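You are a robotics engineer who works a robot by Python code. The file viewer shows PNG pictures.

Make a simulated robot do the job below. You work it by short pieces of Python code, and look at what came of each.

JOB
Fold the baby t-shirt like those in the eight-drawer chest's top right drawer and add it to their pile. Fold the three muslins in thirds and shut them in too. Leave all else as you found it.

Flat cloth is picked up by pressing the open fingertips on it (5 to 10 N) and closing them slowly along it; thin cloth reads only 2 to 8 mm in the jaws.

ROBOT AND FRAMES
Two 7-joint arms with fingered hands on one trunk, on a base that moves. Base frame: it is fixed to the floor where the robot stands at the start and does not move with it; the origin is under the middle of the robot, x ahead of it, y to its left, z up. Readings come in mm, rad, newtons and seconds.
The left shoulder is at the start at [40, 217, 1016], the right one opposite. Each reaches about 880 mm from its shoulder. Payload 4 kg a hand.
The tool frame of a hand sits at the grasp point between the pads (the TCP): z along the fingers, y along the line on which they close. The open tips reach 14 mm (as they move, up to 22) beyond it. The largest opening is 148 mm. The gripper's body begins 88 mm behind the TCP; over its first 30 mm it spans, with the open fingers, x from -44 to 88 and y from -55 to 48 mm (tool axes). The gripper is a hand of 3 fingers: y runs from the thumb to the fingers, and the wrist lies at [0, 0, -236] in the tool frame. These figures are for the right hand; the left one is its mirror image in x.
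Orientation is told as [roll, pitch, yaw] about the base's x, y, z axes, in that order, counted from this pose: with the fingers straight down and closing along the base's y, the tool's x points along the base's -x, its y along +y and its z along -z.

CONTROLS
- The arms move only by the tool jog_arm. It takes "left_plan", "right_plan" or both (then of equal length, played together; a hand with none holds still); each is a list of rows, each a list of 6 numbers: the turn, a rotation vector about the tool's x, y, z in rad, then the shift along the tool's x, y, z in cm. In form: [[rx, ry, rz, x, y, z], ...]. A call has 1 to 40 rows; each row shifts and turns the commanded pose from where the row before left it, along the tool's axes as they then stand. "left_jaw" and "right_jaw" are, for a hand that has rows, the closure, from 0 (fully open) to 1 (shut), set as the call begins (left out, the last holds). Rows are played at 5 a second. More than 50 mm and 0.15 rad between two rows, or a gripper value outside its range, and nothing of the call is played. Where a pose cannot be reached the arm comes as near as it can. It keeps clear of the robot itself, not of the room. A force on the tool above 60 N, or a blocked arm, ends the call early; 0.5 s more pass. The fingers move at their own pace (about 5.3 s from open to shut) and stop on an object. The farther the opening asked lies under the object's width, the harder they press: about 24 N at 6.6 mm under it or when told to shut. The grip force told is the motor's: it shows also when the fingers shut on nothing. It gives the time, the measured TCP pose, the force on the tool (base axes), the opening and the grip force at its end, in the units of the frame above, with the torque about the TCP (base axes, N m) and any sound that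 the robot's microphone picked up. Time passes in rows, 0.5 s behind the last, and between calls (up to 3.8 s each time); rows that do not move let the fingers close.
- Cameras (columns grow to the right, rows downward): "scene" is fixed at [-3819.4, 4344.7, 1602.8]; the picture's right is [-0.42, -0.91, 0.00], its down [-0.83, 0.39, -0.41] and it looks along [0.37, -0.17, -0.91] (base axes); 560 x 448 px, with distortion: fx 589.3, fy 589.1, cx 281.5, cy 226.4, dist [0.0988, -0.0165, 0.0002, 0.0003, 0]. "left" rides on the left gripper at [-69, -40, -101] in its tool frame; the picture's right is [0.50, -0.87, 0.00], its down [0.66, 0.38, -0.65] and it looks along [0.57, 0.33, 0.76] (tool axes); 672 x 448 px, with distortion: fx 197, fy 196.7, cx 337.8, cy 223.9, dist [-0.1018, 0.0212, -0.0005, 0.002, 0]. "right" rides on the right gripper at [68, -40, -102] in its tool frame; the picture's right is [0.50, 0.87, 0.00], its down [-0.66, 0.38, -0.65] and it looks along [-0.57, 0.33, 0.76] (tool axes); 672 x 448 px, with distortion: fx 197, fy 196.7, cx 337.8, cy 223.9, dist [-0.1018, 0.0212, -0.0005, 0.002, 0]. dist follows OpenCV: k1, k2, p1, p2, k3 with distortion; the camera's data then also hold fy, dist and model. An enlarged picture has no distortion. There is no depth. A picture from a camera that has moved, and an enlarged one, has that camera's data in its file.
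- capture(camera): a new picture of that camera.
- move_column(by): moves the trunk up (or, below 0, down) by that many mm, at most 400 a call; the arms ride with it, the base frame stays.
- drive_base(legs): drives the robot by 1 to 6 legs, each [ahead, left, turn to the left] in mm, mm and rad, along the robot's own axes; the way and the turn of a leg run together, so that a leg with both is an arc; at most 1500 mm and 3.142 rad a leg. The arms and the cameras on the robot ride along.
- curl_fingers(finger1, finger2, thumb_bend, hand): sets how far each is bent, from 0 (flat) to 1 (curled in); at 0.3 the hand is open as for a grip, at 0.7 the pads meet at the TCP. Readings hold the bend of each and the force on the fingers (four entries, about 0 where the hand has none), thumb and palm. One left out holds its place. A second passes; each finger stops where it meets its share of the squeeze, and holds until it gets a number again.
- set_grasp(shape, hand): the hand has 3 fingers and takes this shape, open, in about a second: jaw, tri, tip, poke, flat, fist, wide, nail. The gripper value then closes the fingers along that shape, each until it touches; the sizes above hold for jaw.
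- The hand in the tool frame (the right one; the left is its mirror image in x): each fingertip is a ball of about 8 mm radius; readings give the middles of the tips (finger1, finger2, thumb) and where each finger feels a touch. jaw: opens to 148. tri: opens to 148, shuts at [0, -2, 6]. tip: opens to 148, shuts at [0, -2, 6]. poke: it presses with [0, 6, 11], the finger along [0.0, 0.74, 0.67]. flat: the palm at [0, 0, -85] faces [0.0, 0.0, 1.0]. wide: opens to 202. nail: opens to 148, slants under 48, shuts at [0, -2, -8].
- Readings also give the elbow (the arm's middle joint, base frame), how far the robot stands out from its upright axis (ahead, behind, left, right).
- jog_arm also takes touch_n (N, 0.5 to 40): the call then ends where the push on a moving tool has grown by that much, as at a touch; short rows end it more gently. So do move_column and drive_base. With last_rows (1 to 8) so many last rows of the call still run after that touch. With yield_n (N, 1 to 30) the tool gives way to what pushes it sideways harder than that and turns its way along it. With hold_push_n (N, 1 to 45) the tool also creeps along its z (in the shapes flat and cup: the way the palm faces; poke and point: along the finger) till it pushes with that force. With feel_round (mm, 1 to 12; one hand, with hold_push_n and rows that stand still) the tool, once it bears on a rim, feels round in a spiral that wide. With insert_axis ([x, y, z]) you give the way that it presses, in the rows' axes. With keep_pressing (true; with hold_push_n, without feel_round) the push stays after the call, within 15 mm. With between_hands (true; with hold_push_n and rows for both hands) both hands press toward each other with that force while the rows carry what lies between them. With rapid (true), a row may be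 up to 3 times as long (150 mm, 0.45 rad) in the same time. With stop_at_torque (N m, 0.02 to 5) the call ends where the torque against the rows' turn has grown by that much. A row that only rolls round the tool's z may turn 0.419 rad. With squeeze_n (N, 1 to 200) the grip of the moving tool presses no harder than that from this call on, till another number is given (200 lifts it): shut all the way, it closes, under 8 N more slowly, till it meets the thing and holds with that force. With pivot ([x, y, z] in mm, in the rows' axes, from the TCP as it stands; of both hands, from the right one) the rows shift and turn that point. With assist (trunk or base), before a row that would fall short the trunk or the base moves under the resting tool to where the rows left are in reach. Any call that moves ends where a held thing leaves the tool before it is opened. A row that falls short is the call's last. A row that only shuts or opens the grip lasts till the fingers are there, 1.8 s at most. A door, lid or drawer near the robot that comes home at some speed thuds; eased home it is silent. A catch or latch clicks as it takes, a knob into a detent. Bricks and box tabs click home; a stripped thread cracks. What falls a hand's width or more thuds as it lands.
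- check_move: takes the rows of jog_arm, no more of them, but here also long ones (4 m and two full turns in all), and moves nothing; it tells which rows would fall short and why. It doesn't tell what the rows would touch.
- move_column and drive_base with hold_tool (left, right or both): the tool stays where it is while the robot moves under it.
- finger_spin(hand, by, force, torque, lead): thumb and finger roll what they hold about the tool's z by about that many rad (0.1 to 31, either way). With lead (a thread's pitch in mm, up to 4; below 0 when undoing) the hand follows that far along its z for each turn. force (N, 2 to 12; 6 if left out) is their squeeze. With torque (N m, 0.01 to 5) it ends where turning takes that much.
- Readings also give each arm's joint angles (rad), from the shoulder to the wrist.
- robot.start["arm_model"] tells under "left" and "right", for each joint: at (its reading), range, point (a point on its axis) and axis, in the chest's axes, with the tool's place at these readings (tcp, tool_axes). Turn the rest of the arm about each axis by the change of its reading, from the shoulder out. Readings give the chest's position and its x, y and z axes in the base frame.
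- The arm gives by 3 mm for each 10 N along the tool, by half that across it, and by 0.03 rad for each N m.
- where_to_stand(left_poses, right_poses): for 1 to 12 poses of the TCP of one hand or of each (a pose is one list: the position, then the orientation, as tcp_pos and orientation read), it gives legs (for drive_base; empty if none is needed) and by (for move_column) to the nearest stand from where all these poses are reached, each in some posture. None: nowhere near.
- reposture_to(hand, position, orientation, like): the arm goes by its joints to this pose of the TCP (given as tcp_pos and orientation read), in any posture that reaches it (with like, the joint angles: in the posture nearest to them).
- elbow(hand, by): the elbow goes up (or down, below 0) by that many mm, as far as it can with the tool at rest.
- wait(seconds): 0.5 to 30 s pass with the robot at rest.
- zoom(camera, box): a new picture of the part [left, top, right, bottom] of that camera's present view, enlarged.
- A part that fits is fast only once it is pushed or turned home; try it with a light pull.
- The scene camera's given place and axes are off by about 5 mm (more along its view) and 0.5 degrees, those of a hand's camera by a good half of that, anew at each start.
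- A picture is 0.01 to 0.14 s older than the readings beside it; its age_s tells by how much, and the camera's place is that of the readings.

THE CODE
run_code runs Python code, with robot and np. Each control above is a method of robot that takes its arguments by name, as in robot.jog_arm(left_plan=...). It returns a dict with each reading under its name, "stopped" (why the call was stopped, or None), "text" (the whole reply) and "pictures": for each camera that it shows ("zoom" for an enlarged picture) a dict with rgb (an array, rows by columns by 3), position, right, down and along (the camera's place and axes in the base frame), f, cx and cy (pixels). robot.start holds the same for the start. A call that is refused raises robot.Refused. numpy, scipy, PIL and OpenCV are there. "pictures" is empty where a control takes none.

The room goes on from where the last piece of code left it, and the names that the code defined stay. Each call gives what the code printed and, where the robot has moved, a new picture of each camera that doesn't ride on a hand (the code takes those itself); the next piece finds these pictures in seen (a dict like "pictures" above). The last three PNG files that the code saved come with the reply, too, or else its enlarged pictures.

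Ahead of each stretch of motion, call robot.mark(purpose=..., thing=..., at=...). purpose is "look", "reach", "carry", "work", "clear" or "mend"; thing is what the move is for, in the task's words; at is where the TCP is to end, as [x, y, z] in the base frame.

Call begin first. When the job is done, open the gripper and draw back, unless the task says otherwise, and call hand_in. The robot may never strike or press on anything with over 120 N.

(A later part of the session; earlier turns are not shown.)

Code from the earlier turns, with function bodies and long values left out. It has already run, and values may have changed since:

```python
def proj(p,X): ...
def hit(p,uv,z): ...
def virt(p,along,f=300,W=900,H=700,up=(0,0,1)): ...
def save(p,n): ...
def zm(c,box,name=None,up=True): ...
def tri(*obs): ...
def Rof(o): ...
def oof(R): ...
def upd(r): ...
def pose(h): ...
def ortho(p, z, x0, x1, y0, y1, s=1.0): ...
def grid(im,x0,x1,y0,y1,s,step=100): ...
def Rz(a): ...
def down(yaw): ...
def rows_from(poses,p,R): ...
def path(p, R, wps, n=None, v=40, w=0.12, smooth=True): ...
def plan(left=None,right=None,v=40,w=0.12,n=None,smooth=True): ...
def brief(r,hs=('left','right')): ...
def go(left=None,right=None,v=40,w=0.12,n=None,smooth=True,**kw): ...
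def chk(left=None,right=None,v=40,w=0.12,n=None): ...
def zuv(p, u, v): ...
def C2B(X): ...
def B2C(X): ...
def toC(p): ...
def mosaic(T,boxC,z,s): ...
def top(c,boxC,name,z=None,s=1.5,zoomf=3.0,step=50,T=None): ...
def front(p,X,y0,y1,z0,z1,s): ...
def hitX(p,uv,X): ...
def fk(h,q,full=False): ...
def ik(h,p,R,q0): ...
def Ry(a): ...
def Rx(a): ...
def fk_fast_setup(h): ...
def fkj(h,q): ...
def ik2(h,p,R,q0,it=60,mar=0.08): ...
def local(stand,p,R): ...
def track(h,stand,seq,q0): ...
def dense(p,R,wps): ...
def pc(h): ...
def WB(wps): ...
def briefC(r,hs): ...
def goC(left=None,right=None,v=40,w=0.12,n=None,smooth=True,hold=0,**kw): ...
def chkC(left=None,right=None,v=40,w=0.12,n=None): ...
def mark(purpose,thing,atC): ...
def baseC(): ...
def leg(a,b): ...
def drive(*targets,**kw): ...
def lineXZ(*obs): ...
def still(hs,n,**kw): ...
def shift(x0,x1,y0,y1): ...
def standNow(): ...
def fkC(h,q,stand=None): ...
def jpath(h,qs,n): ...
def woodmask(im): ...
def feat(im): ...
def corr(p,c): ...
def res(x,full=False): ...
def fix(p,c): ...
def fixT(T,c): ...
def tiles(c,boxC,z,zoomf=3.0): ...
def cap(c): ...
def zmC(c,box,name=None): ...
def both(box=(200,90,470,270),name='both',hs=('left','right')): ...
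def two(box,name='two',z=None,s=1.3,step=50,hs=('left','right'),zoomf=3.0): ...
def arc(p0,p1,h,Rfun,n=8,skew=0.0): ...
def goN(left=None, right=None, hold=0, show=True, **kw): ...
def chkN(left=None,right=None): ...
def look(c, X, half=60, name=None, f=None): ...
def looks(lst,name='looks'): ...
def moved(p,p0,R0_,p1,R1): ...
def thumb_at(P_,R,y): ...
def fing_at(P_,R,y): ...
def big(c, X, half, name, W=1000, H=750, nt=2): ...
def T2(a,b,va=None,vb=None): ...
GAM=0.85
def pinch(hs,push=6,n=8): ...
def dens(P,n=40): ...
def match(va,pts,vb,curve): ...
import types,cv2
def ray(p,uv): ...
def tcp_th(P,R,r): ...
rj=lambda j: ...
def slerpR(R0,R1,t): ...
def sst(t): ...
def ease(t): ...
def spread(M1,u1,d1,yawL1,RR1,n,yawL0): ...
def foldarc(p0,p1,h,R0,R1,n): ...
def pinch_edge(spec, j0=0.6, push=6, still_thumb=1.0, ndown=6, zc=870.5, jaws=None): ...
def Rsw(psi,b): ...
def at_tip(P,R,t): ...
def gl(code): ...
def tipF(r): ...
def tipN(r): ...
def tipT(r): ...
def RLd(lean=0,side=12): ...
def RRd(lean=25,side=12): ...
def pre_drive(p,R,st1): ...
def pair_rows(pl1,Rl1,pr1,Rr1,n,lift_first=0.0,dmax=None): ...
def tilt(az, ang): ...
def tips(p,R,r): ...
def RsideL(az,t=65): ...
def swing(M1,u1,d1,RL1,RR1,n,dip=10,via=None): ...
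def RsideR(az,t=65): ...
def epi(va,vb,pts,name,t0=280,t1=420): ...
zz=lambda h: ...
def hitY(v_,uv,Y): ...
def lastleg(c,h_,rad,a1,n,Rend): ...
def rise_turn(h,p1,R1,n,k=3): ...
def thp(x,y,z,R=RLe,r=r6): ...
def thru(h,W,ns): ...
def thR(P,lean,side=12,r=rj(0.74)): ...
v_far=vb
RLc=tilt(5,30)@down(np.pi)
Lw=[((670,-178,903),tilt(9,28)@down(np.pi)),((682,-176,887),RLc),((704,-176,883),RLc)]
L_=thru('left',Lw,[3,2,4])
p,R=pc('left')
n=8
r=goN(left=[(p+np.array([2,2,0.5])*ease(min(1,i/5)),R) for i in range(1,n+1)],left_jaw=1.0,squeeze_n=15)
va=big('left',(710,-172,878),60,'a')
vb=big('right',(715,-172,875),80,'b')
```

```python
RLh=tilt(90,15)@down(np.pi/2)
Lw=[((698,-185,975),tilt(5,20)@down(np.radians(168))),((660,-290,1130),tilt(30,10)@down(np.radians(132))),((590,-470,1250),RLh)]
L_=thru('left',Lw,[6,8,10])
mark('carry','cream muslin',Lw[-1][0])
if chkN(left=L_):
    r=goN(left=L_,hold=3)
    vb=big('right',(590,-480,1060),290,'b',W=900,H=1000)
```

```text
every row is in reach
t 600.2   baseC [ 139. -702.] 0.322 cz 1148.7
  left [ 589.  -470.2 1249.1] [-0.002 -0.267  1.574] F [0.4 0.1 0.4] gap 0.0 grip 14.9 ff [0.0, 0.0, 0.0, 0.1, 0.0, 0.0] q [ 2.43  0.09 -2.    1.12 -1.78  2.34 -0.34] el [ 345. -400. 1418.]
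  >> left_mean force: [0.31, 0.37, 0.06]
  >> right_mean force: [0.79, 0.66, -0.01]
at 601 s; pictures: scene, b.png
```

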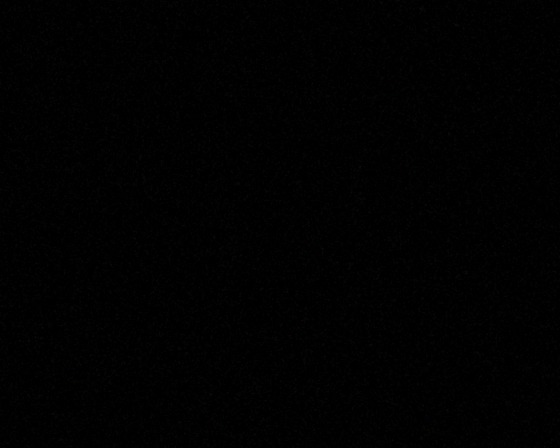

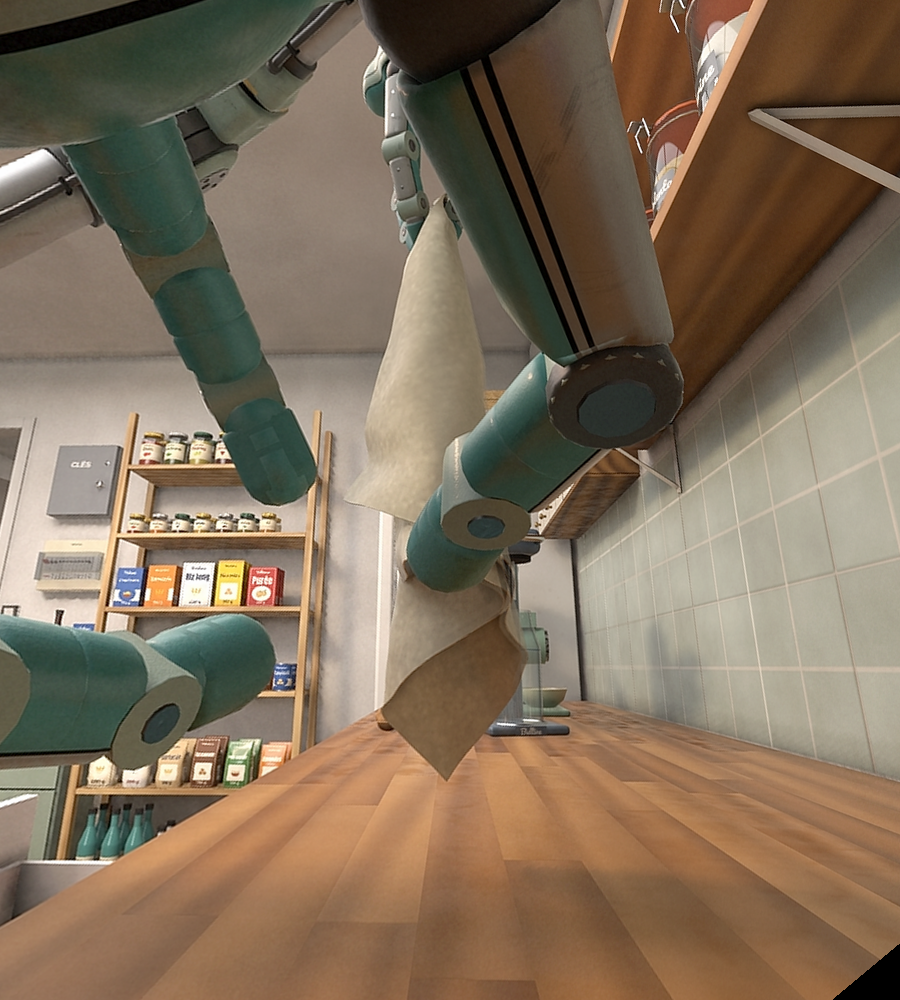

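```python
vb=big('right',(575,-490,1010),140,'b',W=900,H=1000)
va=big('left',(590,-480,1150),170,'a')
vc=big('right',(590,-480,1220),80,'c')
```

```text
at 601 s; pictures: b.png, a.png, c.png
```

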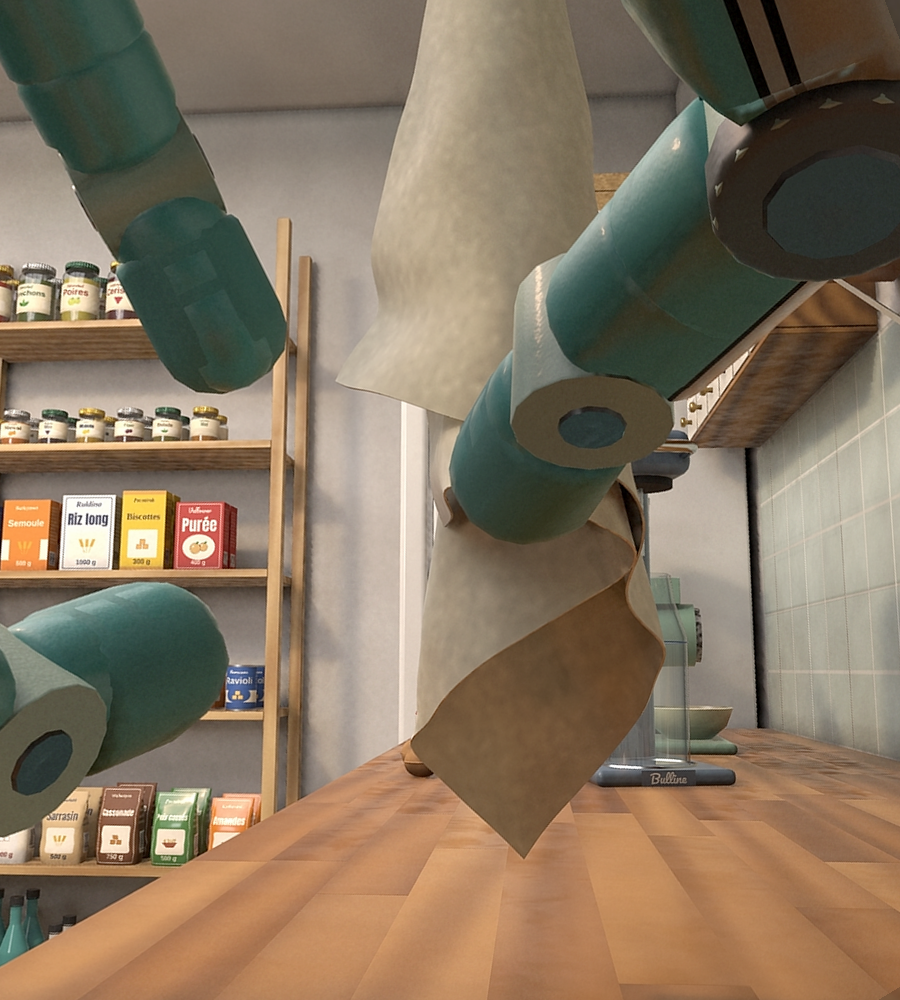

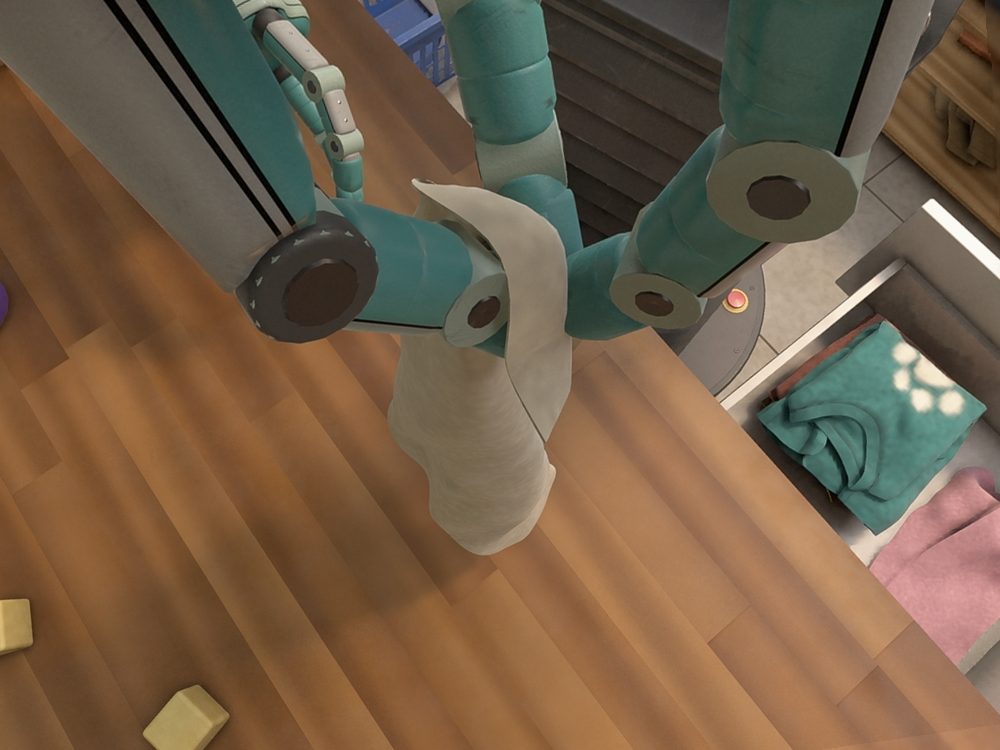

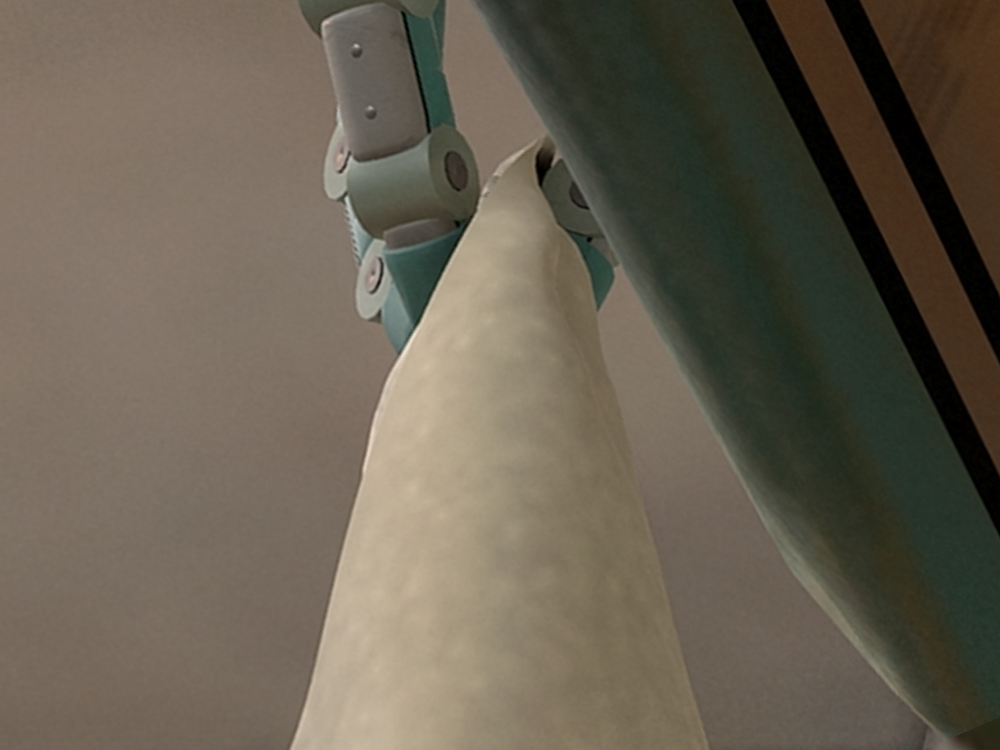

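```python
for y in (-480,-500,-520,-540,-560): 
    X=hitY(vb,(337,380),y);print(np.round(X),np.round(proj(va,X[None])),round(np.linalg.norm(X-pc('left')[0])))
print(tri((va,(412,181)),(vb,(337,380))))
va2=big('left',(560,-520,1020),90,'a')
```

```text
[ 537. -480. 1052.] [[584. 369.]] 204
[ 541. -500. 1046.] [[552. 347.]] 210
[ 544. -520. 1041.] [[522. 326.]] 219
[ 548. -540. 1035.] [[493. 306.]] 229
[ 552. -560. 1030.] [[465. 288.]] 240
(array([ 549.39300551, -630.53644243, 1018.19176589]), [17.186801215338136, 17.186801215337937])
at 601 s; pictures: a.png
```

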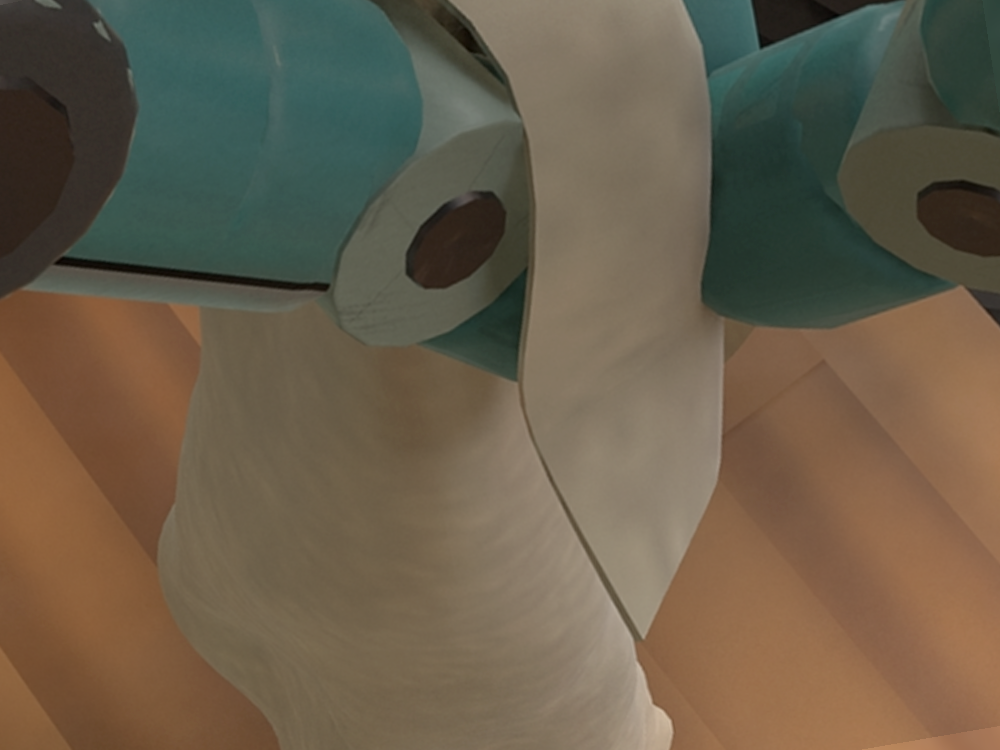

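```python
v1=vb;pL0,RL0=pc('left')
Lw=[((590,-470,1250),Rz(np.radians(55))@RL0)]
Rw=[((545,-602,1068),RsideR(55,70))]
print(chkC(left=Lw,right=Rw)['text'])
```

```text
right hand would fall short: row 4, 5, 6, 7, 8, 9 (row 4: joint 4 at its end (1 is at the shoulder); short by 15.0 mm and 0.07 rad; the last pose is in reach with the trunk moved by -200.0 mm; with assist the robot looks for a place from which the rows are in reach)
right hand would fall short: row 4, 5, 6, 7, 8, 9 (row 4: joint 4 at its end (1 is at the shoulder); short by 15.0 mm and 0.07 rad; the last pose is in reach with the trunk moved by -200.0 mm; with assist the robot looks for a place from which the rows are in reach)
left fingertips at the last pose, as now bent (base frame): [[688.0, -292.0, 1245.0], [698.0, -294.0, 1242.0], [697.0, -283.0, 1244.0]]
right fingertips at the last pose, as now bent (base frame): [[676.0, -424.0, 1045.0], [682.0, -410.0, 1088.0], [719.0, -431.0, 1066.0]]
at 601 s; pictures: scene
```

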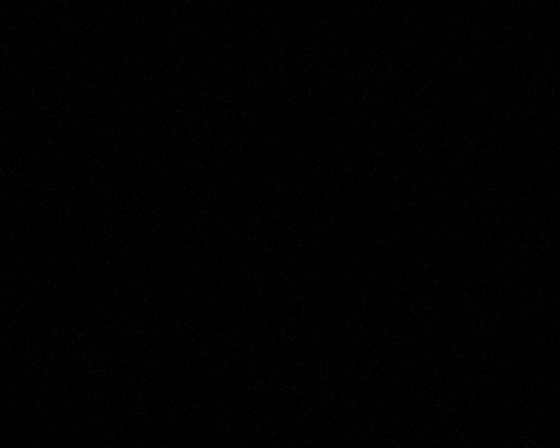

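```python
for rot,az,pL,pR in [(80,80,(600,-470,1250),(615,-612,1068)),(75,75,(610,-460,1250),(605,-598,1068)),(70,70,(620,-450,1250),(605,-586,1068))]:
    Lw=[(pL,Rz(np.radians(rot))@RL0)];Rw=[(pR,RsideR(az,70))]
    print(rot,chkC(left=Lw,right=Rw)['text'][:300])
```

```text
left hand would fall short: row 12 (row 12: joint 3, 6 at its end (1 is at the shoulder); short by 3.0 mm and 0.052 rad; the last pose is in reach with the trunk moved by 100.0 mm; with assist the robot looks for a place from which the rows are in reach)
80 left hand would fall short: row 12 (row 12: joint 3, 6 at its end (1 is at the shoulder); short by 3.0 mm and 0.052 rad; the last pose is in reach with the trunk moved by 100.0 mm; with assist the robot looks for a place from which the rows are in reach)
left fingertips at the last pose, as now bent
left hand would fall short: row 10, 11 (row 10: joint 3, 6 at its end (1 is at the shoulder); short by 3.0 mm and 0.052 rad; the last pose is in reach with the trunk moved by 150.0 mm; with assist the robot looks for a place from which the rows are in reach)
75 left hand would fall short: row 10, 11 (row 10: joint 3, 6 at its end (1 is at the shoulder); short by 3.0 mm and 0.052 rad; the last pose is in reach with the trunk moved by 150.0 mm; with assist the robot looks for a place from which the rows are in reach)
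left fingertips at the last pose, as now 
left hand would fall short: row 10, 11 (row 10: joint 3, 6 at its end (1 is at the shoulder); short by 5.0 mm and 0.105 rad; the last pose is in reach with the trunk moved by 150.0 mm; with assist the robot looks for a place from which the rows are in reach)
70 left hand would fall short: row 10, 11 (row 10: joint 3, 6 at its end (1 is at the shoulder); short by 5.0 mm and 0.105 rad; the last pose is in reach with the trunk moved by 150.0 mm; with assist the robot looks for a place from which the rows are in reach)
left fingertips at the last pose, as now
at 601 s; pictures: scene
```

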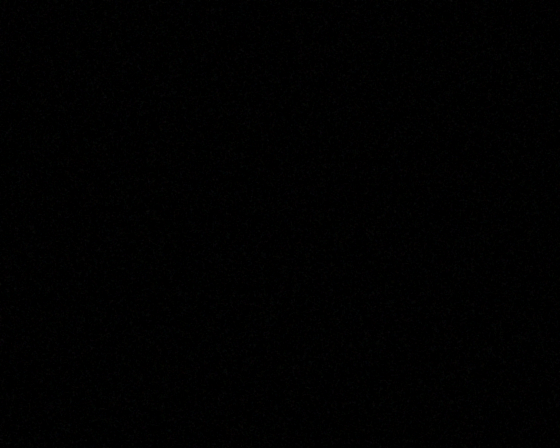

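```python
Lw=[((600,-470,1240),down(np.radians(170)))];Rw=[((612,-625,1055),RsideR(80,70))]
c=chkC(left=Lw,right=Rw);print(c['text'][:200])
if 'every row' in c['text']:
    mark('reach','cream muslin second corner',Rw[0][0])
    r=goC(left=Lw,right=Rw,hold=4)
    vb=big('right',(610,-510,1030),120,'b',W=900,H=1000)
    va=big('left',(600,-500,1100),170,'a')
```

```text
every row is in reach
every row is in reach
left fingertips at the last pose, as now bent (base frame): [[702.0, -293.0, 1234.0], [712.0, -290.0, 1234.0], [706.0, -280.0, 1233.0]]
right fingertips at the last pose, as now 
t 604.8   baseC [ 139. -702.] 0.322 cz 1150.2
  left [ 600.3 -469.9 1240.4] [0.005 0.    2.967] F [0.5 0.3 0. ] gap 0.0 grip 15.6 ff [0.0, 0.1, 0.0, 0.1, 0.0, 0.0] q [ 2.3   0.21 -1.82  1.07 -1.76  2.33  1.09] el [ 357. -353. 1387.]
  right [ 612.2 -624.8 1055.6] [ 0.014 -1.223  1.382] F [ 0.1 -0.4 -0.8] gap 38.1 grip 0.1 ff [0.0, 0.1, 0.0, 0.1, 0.0, 0.0] q [ 1.22  1.03 -1.17  2.3  -2.08  0.64  1.69] el [  533. -1115.  1088.]
  >> left_mean force: [0.33, 0.27, -0.06]
  >> right_mean force: [0.19, -0.31, -0.95]
at 605 s; pictures: scene, b.png, a.png
```

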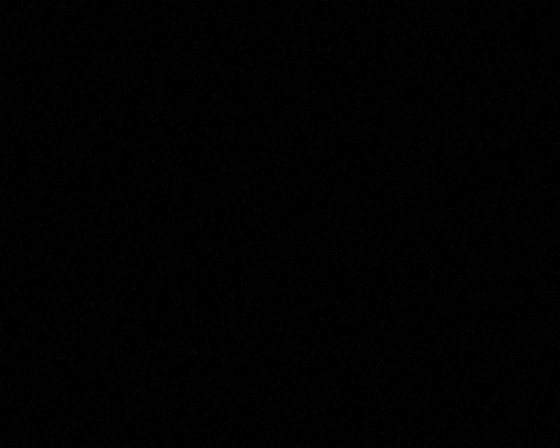

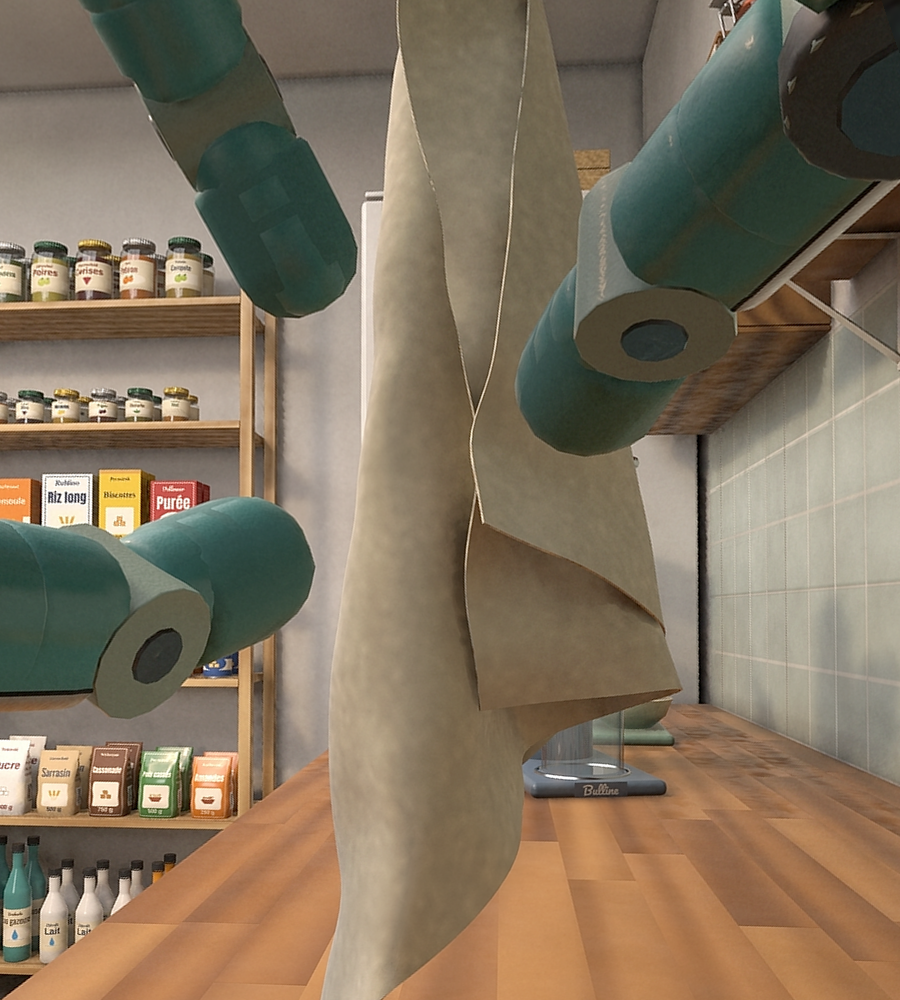

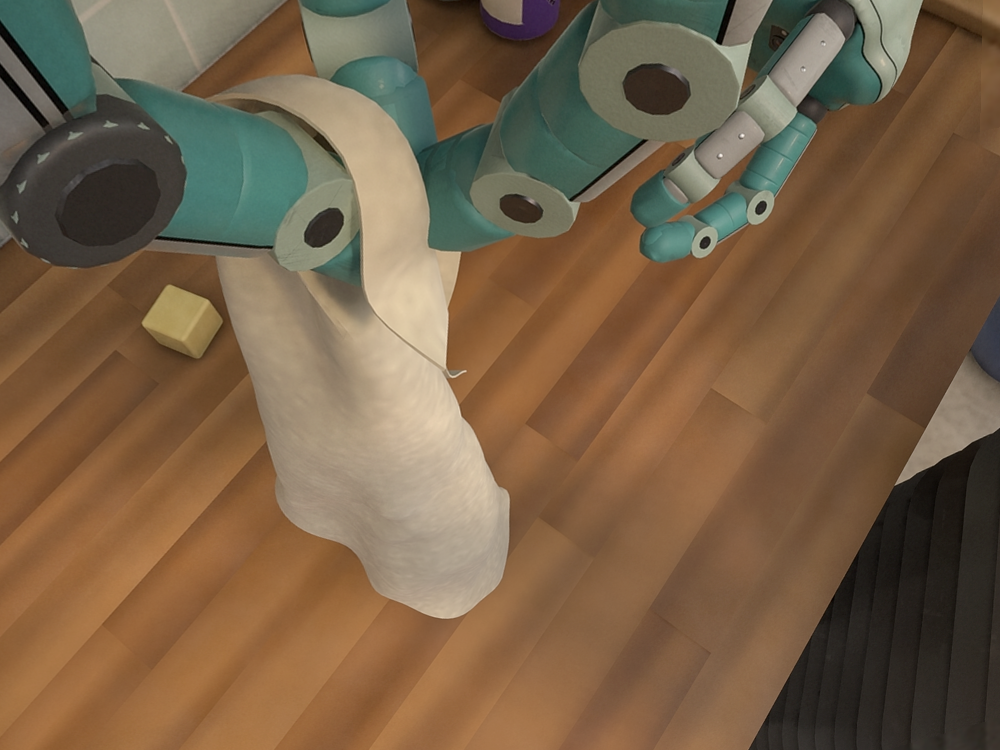

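```python
vb=big('right',(610,-510,1030),120,'b',W=900,H=1000)
pL1,RL1=pc('left');Q=Rz(np.radians(80))
v1t=dict(v1);v1t['position']=pL1+Q@(v1['position']-pL0)
for k in ('right','down','along'): v1t[k]=Q@v1[k]
print(tri((v1t,(337,380)),(vb,(484,522))))
print(tri((v1t,(447,525)),(vb,(480,710))))
for y in (-490,-510,-530,-550): print(np.round(hitY(vb,(484,522),y)),np.round(proj(va,hitY(vb,(484,522),y)[None])),np.round(hitY(vb,(480,710),y)),np.round(hitY(vb,(472,440),y)),np.round(hitY(vb,(665,632),y)))
print(vb['position'])
```

```text
(array([ 621.4763739 , -522.74403076, 1030.65181182]), [6.79855846513078, 6.798558465130917])
(array([ 618.80330448, -490.7426317 ,  982.00568245]), [11.393341105930995, 11.393341105931063])
[ 618. -490. 1024.] [[452. 438.]] [ 617. -490.  970.] [ 615. -490. 1048.] [ 669. -490.  993.]
[ 619. -510. 1024.] [[479. 403.]] [ 618. -510.  974.] [ 616. -510. 1046.] [ 666. -510.  995.]
[ 620. -530. 1024.] [[504. 368.]] [ 619. -530.  979.] [ 617. -530. 1044.] [ 663. -530.  998.]
[ 621. -550. 1024.] [[528. 335.]] [ 620. -550.  983.] [ 618. -550. 1042.] [ 660. -550. 1000.]
[ 630.26339476 -748.04652759 1023.49771584]
at 605 s; pictures: b.png
```

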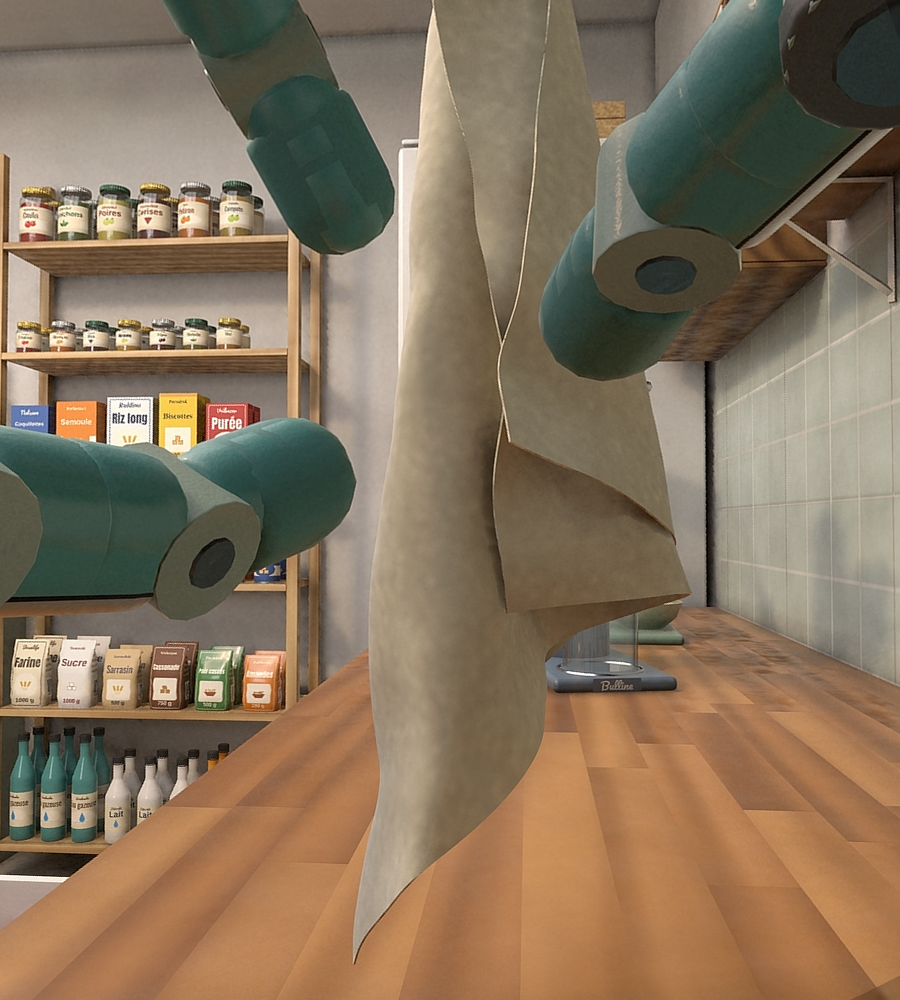

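```python
p,R=pc('right');r_=rj(0.74)
tips=np.array([p+R@t(r_) for t in (tipF,tipN,tipT)])
print(np.round(tips),np.round(proj(vb,tips)),vb['f'],vb['rgb'].shape,vb['cx'],vb['cy'])
im=(255*(vb['rgb']/255.)**GAM).astype(np.uint8).copy()
for u in proj(vb,tips): cv2.circle(im,(int(u[0]),int(u[1])),6,(255,0,0),2)
cv2.circle(im,(484,522),6,(0,0,255),2);cv2.circle(im,(480,710),6,(0,0,255),2)
save(im,'b')
```

```text
[[ 599. -625. 1032.]
 [ 602. -609. 1075.]
 [ 639. -624. 1053.]] [[301. 464.]
 [344. 198.]
 [592. 308.]] 896.2345775056202 (1000, 900, 3) 450.0 500.0
at 605 s; pictures: b.png
```

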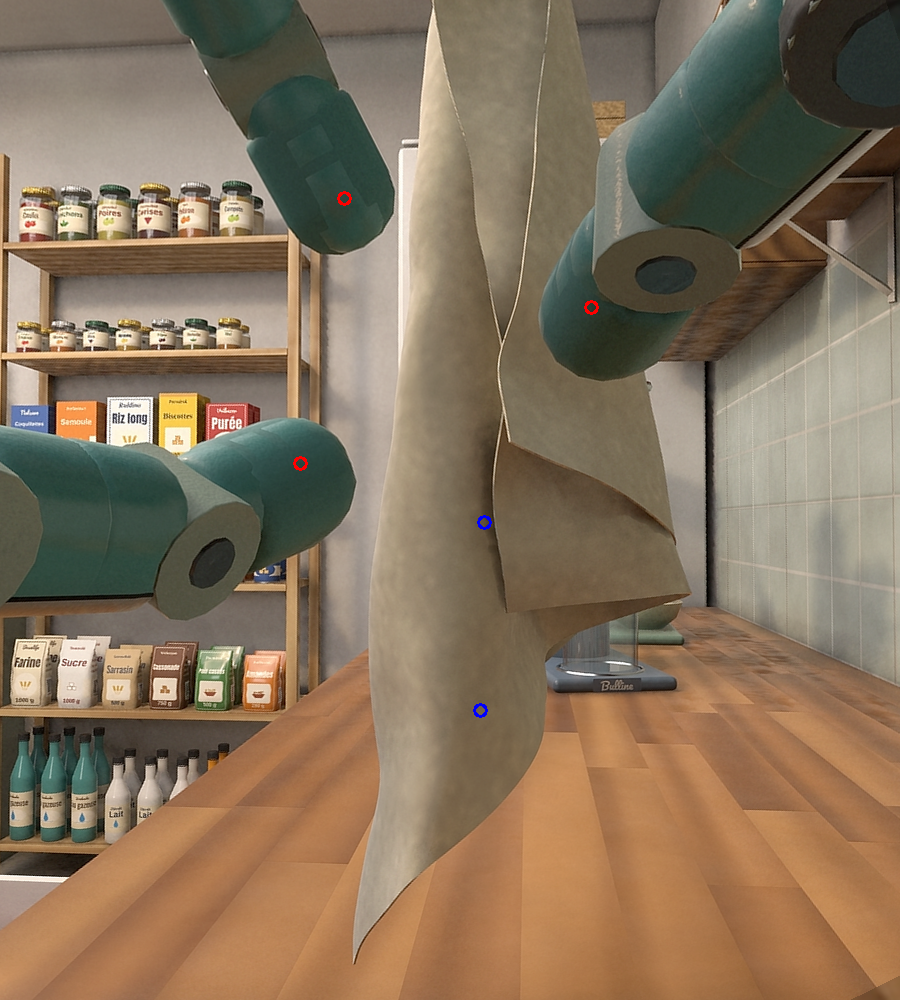

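```python
print(tri((v1t,(337,380)),(vb,(510,443))))
print(tri((v1t,(447,525)),(vb,(507,612))))
for y in (-490,-510,-530,-550): print(np.round(hitY(vb,(510,443),y)),np.round(hitY(vb,(507,612),y)),np.round(hitY(vb,(499,370),y)),np.round(hitY(vb,(675,540),y)))
va=big('left',(615,-510,1040),110,'a')
for y in (-490,-510,-530,-550): print(np.round(proj(va,hitY(vb,(510,443),y)[None])))
```

```text
(array([ 625.26487501, -522.96445912, 1040.41487552]), [3.633514850276548, 3.63351485027656])
(array([ 624.2384523 , -488.41896033,  995.39630361]), [2.8696979550957398, 2.869697955095884])
[ 626. -490. 1047.] [ 625. -490.  998.] [ 623. -490. 1068.] [ 672. -490. 1019.]
[ 626. -510. 1045.] [ 625. -510. 1000.] [ 623. -510. 1065.] [ 669. -510. 1019.]
[ 626. -530. 1043.] [ 626. -530. 1002.] [ 624. -530. 1061.] [ 666. -530. 1020.]
[ 627. -550. 1041.] [ 626. -550. 1004.] [ 624. -550. 1058.] [ 662. -550. 1020.]
[[402. 401.]]
[[461. 337.]]
[[517. 275.]]
[[571. 217.]]
at 605 s; pictures: a.png
```

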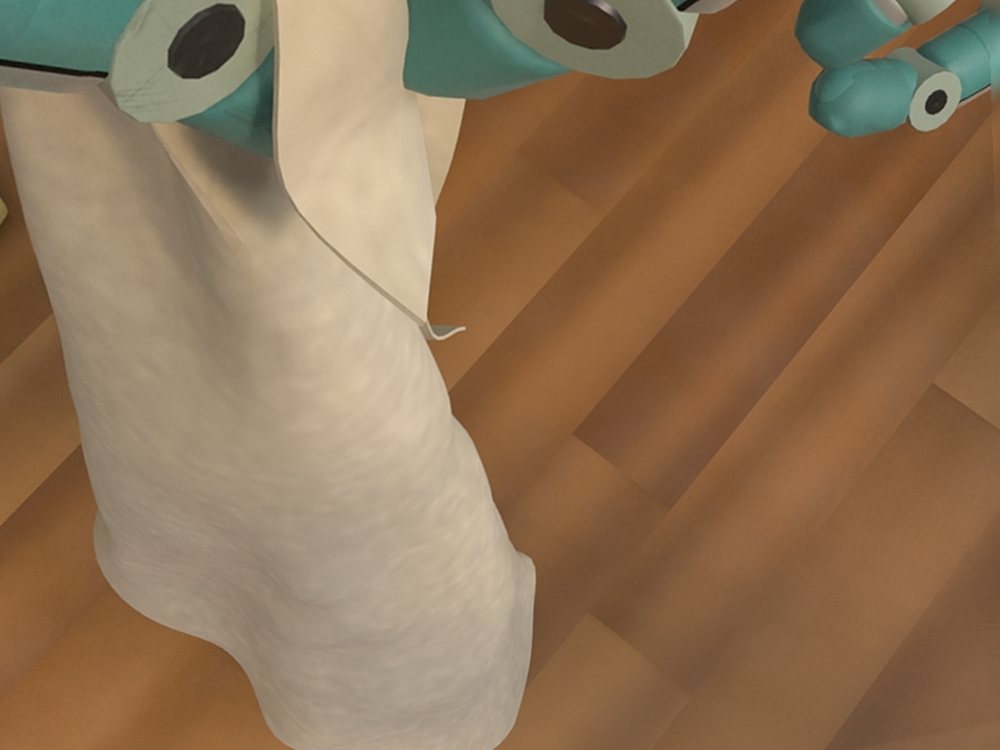

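```python
v2=vb;pL2,RL2=pc('left')
Lw=[((582,-490,1240),down(np.radians(215)))];Rw=[((618,-572,1072),RsideR(80,70))]
c=chkC(left=Lw,right=Rw);print(c['text'][:200])
if 'every row' in c['text']:
    mark('reach','cream muslin second corner',Rw[0][0])
    r=goC(left=Lw,right=Rw,hold=2,w=0.1)
```

```text
every row is in reach
every row is in reach
left fingertips at the last pose, as now bent (base frame): [[697.0, -318.0, 1233.0], [703.0, -308.0, 1233.0], [691.0, -307.0, 1233.0]]
right fingertips at the last pose, as now 
t 607.7   baseC [ 139. -702.] 0.322 cz 1149.4
  left [ 581.6 -490.  1239.7] [-0.000e+00 -2.000e-03 -2.531e+00] F [ 0.4  0.3 -0.6] gap 0.0 grip 15.2 ff [0.1, 0.0, 0.0, 0.0, 0.0, 0.1] q [ 2.27  0.23 -1.7   1.18 -1.83  2.36  1.98] el [ 357. -346. 1382.]
  right [ 617.6 -572.1 1071.8] [-0.005 -1.22   1.4  ] F [0.5 0.7 0.1] gap 38.1 grip 0.1 ff [0.0, 0.1, 0.0, 0.0, 0.0, 0.1] q [ 1.28  0.86 -1.18  2.24 -2.22  0.76  1.79] el [  567. -1062.  1088.]
  >> left_mean force: [0.4, 0.51, -0.45]
  >> right_mean force: [0.21, 0.67, 0.23]
at 608 s; pictures: scene
```

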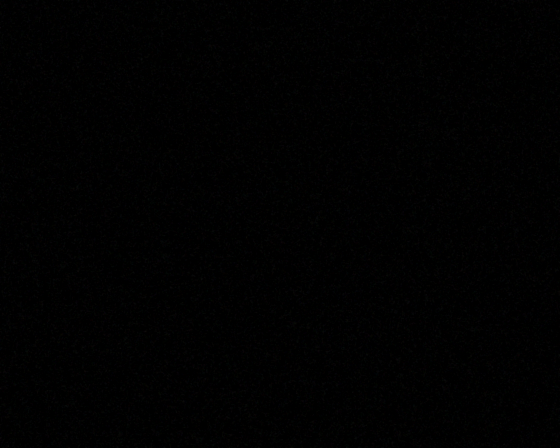

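```python
vb=big('right',(625,-500,1050),80,'b',W=900,H=1000)
va=big('left',(620,-510,1050),110,'a')
```

```text
at 608 s; pictures: b.png, a.png
```

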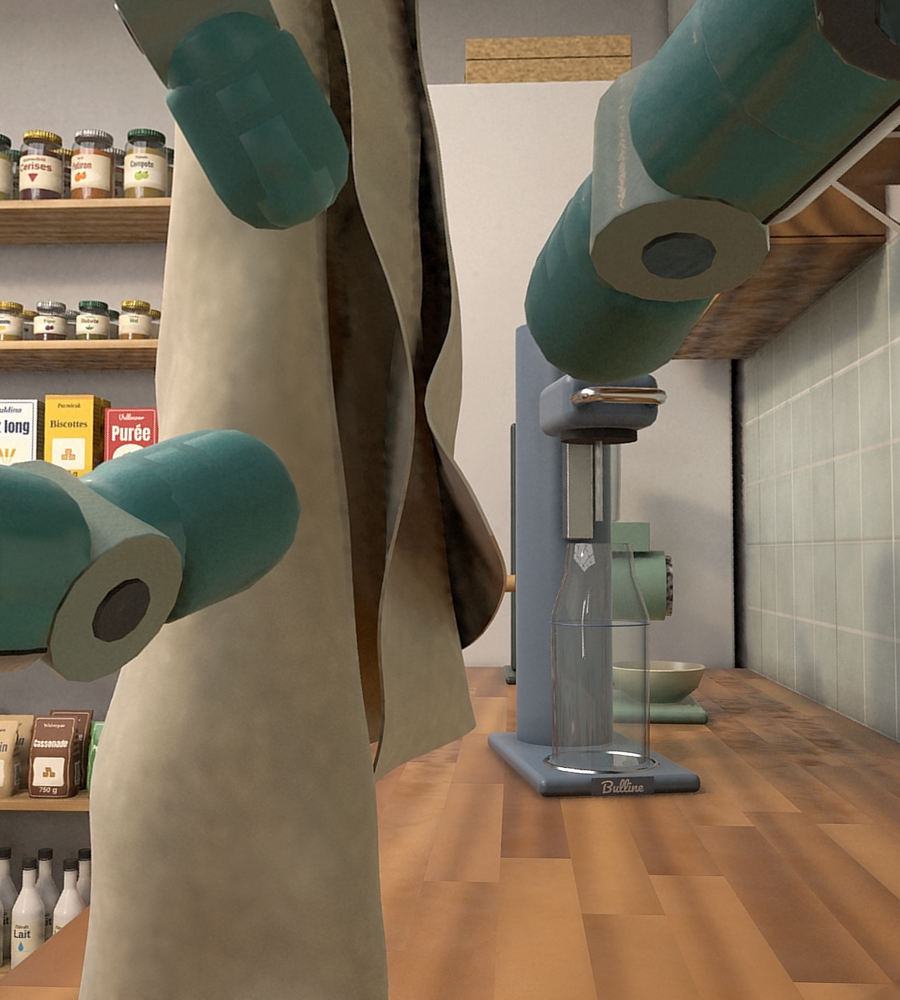

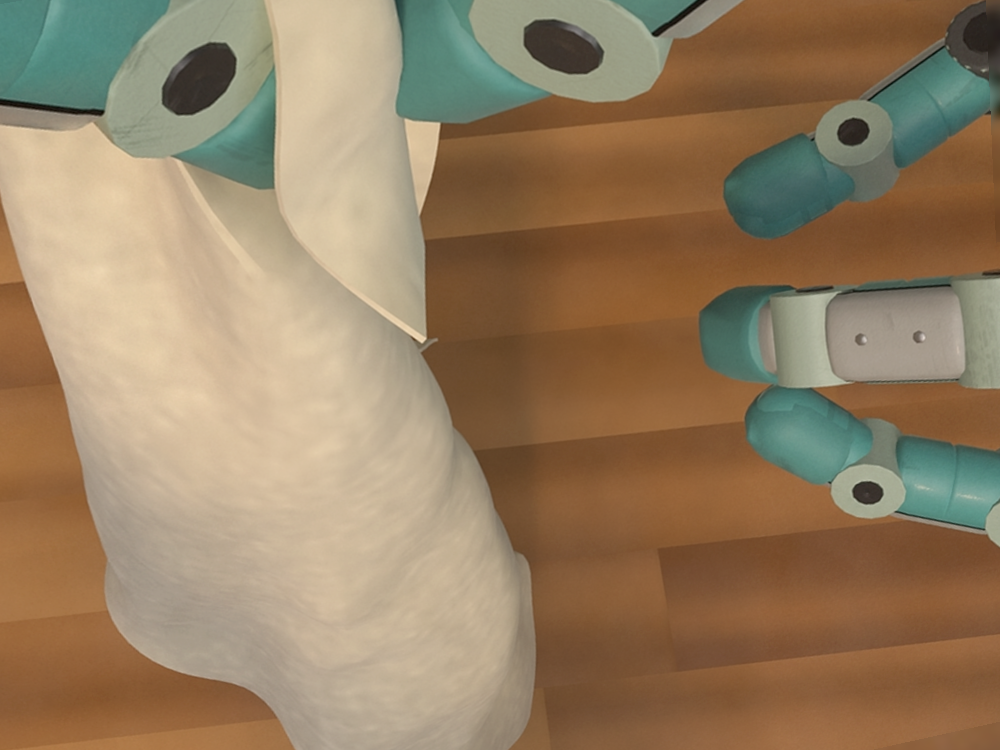

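```python
vc=big('right',(620,-495,1120),120,'c',W=900,H=1000)
pL3,RL3=pc('left');Q=Rz(np.radians(45))
v2t=dict(v2);v2t['position']=pL3+Q@(v2['position']-pL2)
for k in ('right','down','along'): v2t[k]=Q@v2[k]
print(tri((v2t,(510,443)),(vb,(445,455))))
print(tri((v2t,(507,612)),(vb,(375,772))))
print(tri((va,(437,340)),(vb,(445,455))))
e2b=[(445,455),(428,405),(440,360),(452,310),(445,220),(428,100),(418,0)]
e4b=[(375,772),(383,720),(378,630),(395,530),(413,410),(400,320),(355,190),(350,70),(330,0)]
print('edge2');match(v2t,[(510,443),(499,370),(520,280),(535,160),(548,20)],vb,e2b)
print('edge4');match(v2t,[(507,612),(493,500),(500,420),(497,320),(470,170),(440,40)],vb,e4b)
```

```text
(array([ 623.63729965, -496.20773992, 1051.66388922]), [6.686745773510676, 6.686745773510754])
(array([ 609.65862357, -483.54467837,  998.00180721]), [0.7781263187405028, 0.778126318740363])
(array([ 624.92032623, -497.05815843, 1058.73265361]), [1.0822602354175626, 1.08226023541735])
edge2
(510, 443) [ 624. -496. 1052.] 6.7 [445. 455.]
(499, 370) [ 622. -498. 1065.] 0.0 [432. 418.]
(520, 280) [ 625. -493. 1090.] 0.1 [450. 288.]
(535, 160) [ 620. -482. 1128.] 0.0 [430. 112.]
(548, 20) [ 619. -474. 1163.] 7.9 [418.   0.]
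edge4
(507, 612) [ 610. -484.  998.] 0.8 [375. 772.]
(493, 500) [ 612. -491. 1030.] 0.1 [381. 612.]
(500, 420) [ 615. -492. 1052.] 0.1 [401. 491.]
(497, 320) [ 616. -493. 1080.] 0.0 [403. 338.]
(470, 170) [ 606. -495. 1126.] 0.1 [351.  97.]
(440, 40) [ 606. -504. 1150.] 9.7 [330.   0.]
at 608 s; pictures: c.png
```

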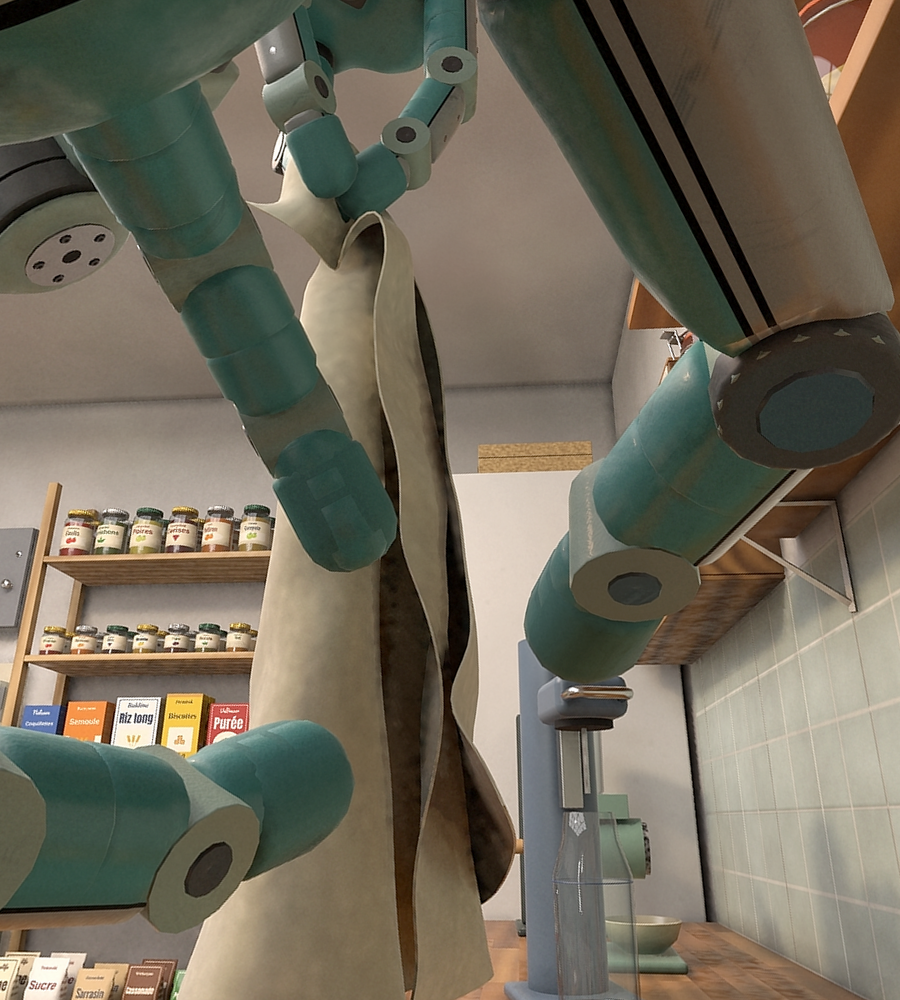

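```python
r76=rj(0.76)
def lowf(P,az,t):
    R=RsideR(az,t);return (at_tip(P,R,tipF(r76)),R)
Rw=[lowf((620,-520,1108),84,84),lowf((617,-500,1111),86,85),lowf((611,-492,1110),86,85),lowf((609.5,-481,1104),86,84)]
R_=thru('right',Rw,[5,3,2,3])
print([np.round(p) for p,_ in Rw])
mark('reach','cream muslin second corner',(625,-480,1071))
if chkN(right=R_):
    r=goN(right=R_,right_jaw=0.76)
    vb=big('right',(620,-490,1095),80,'b',W=900,H=1000)
    va=big('left',(620,-510,1100),110,'a')
```

```text
[array([ 632., -525., 1130.]), array([ 629., -505., 1133.]), array([ 623., -497., 1132.]), array([ 622., -486., 1126.])]
every row is in reach
t 611.5   baseC [ 139. -702.] 0.322 cz 1149.2
  right [ 622.  -485.5 1126.8] [-0.033 -1.473  1.538] F [ 1.2  0.3 -0.6] gap 35.8 grip 0.0 ff [0.0, 0.0, 0.0, 0.0, 0.0, 0.1] q [ 1.25  0.63 -1.12  2.04 -2.16  0.54  1.73] el [ 591. -985. 1063.]
at 612 s; pictures: scene, b.png, a.png
```

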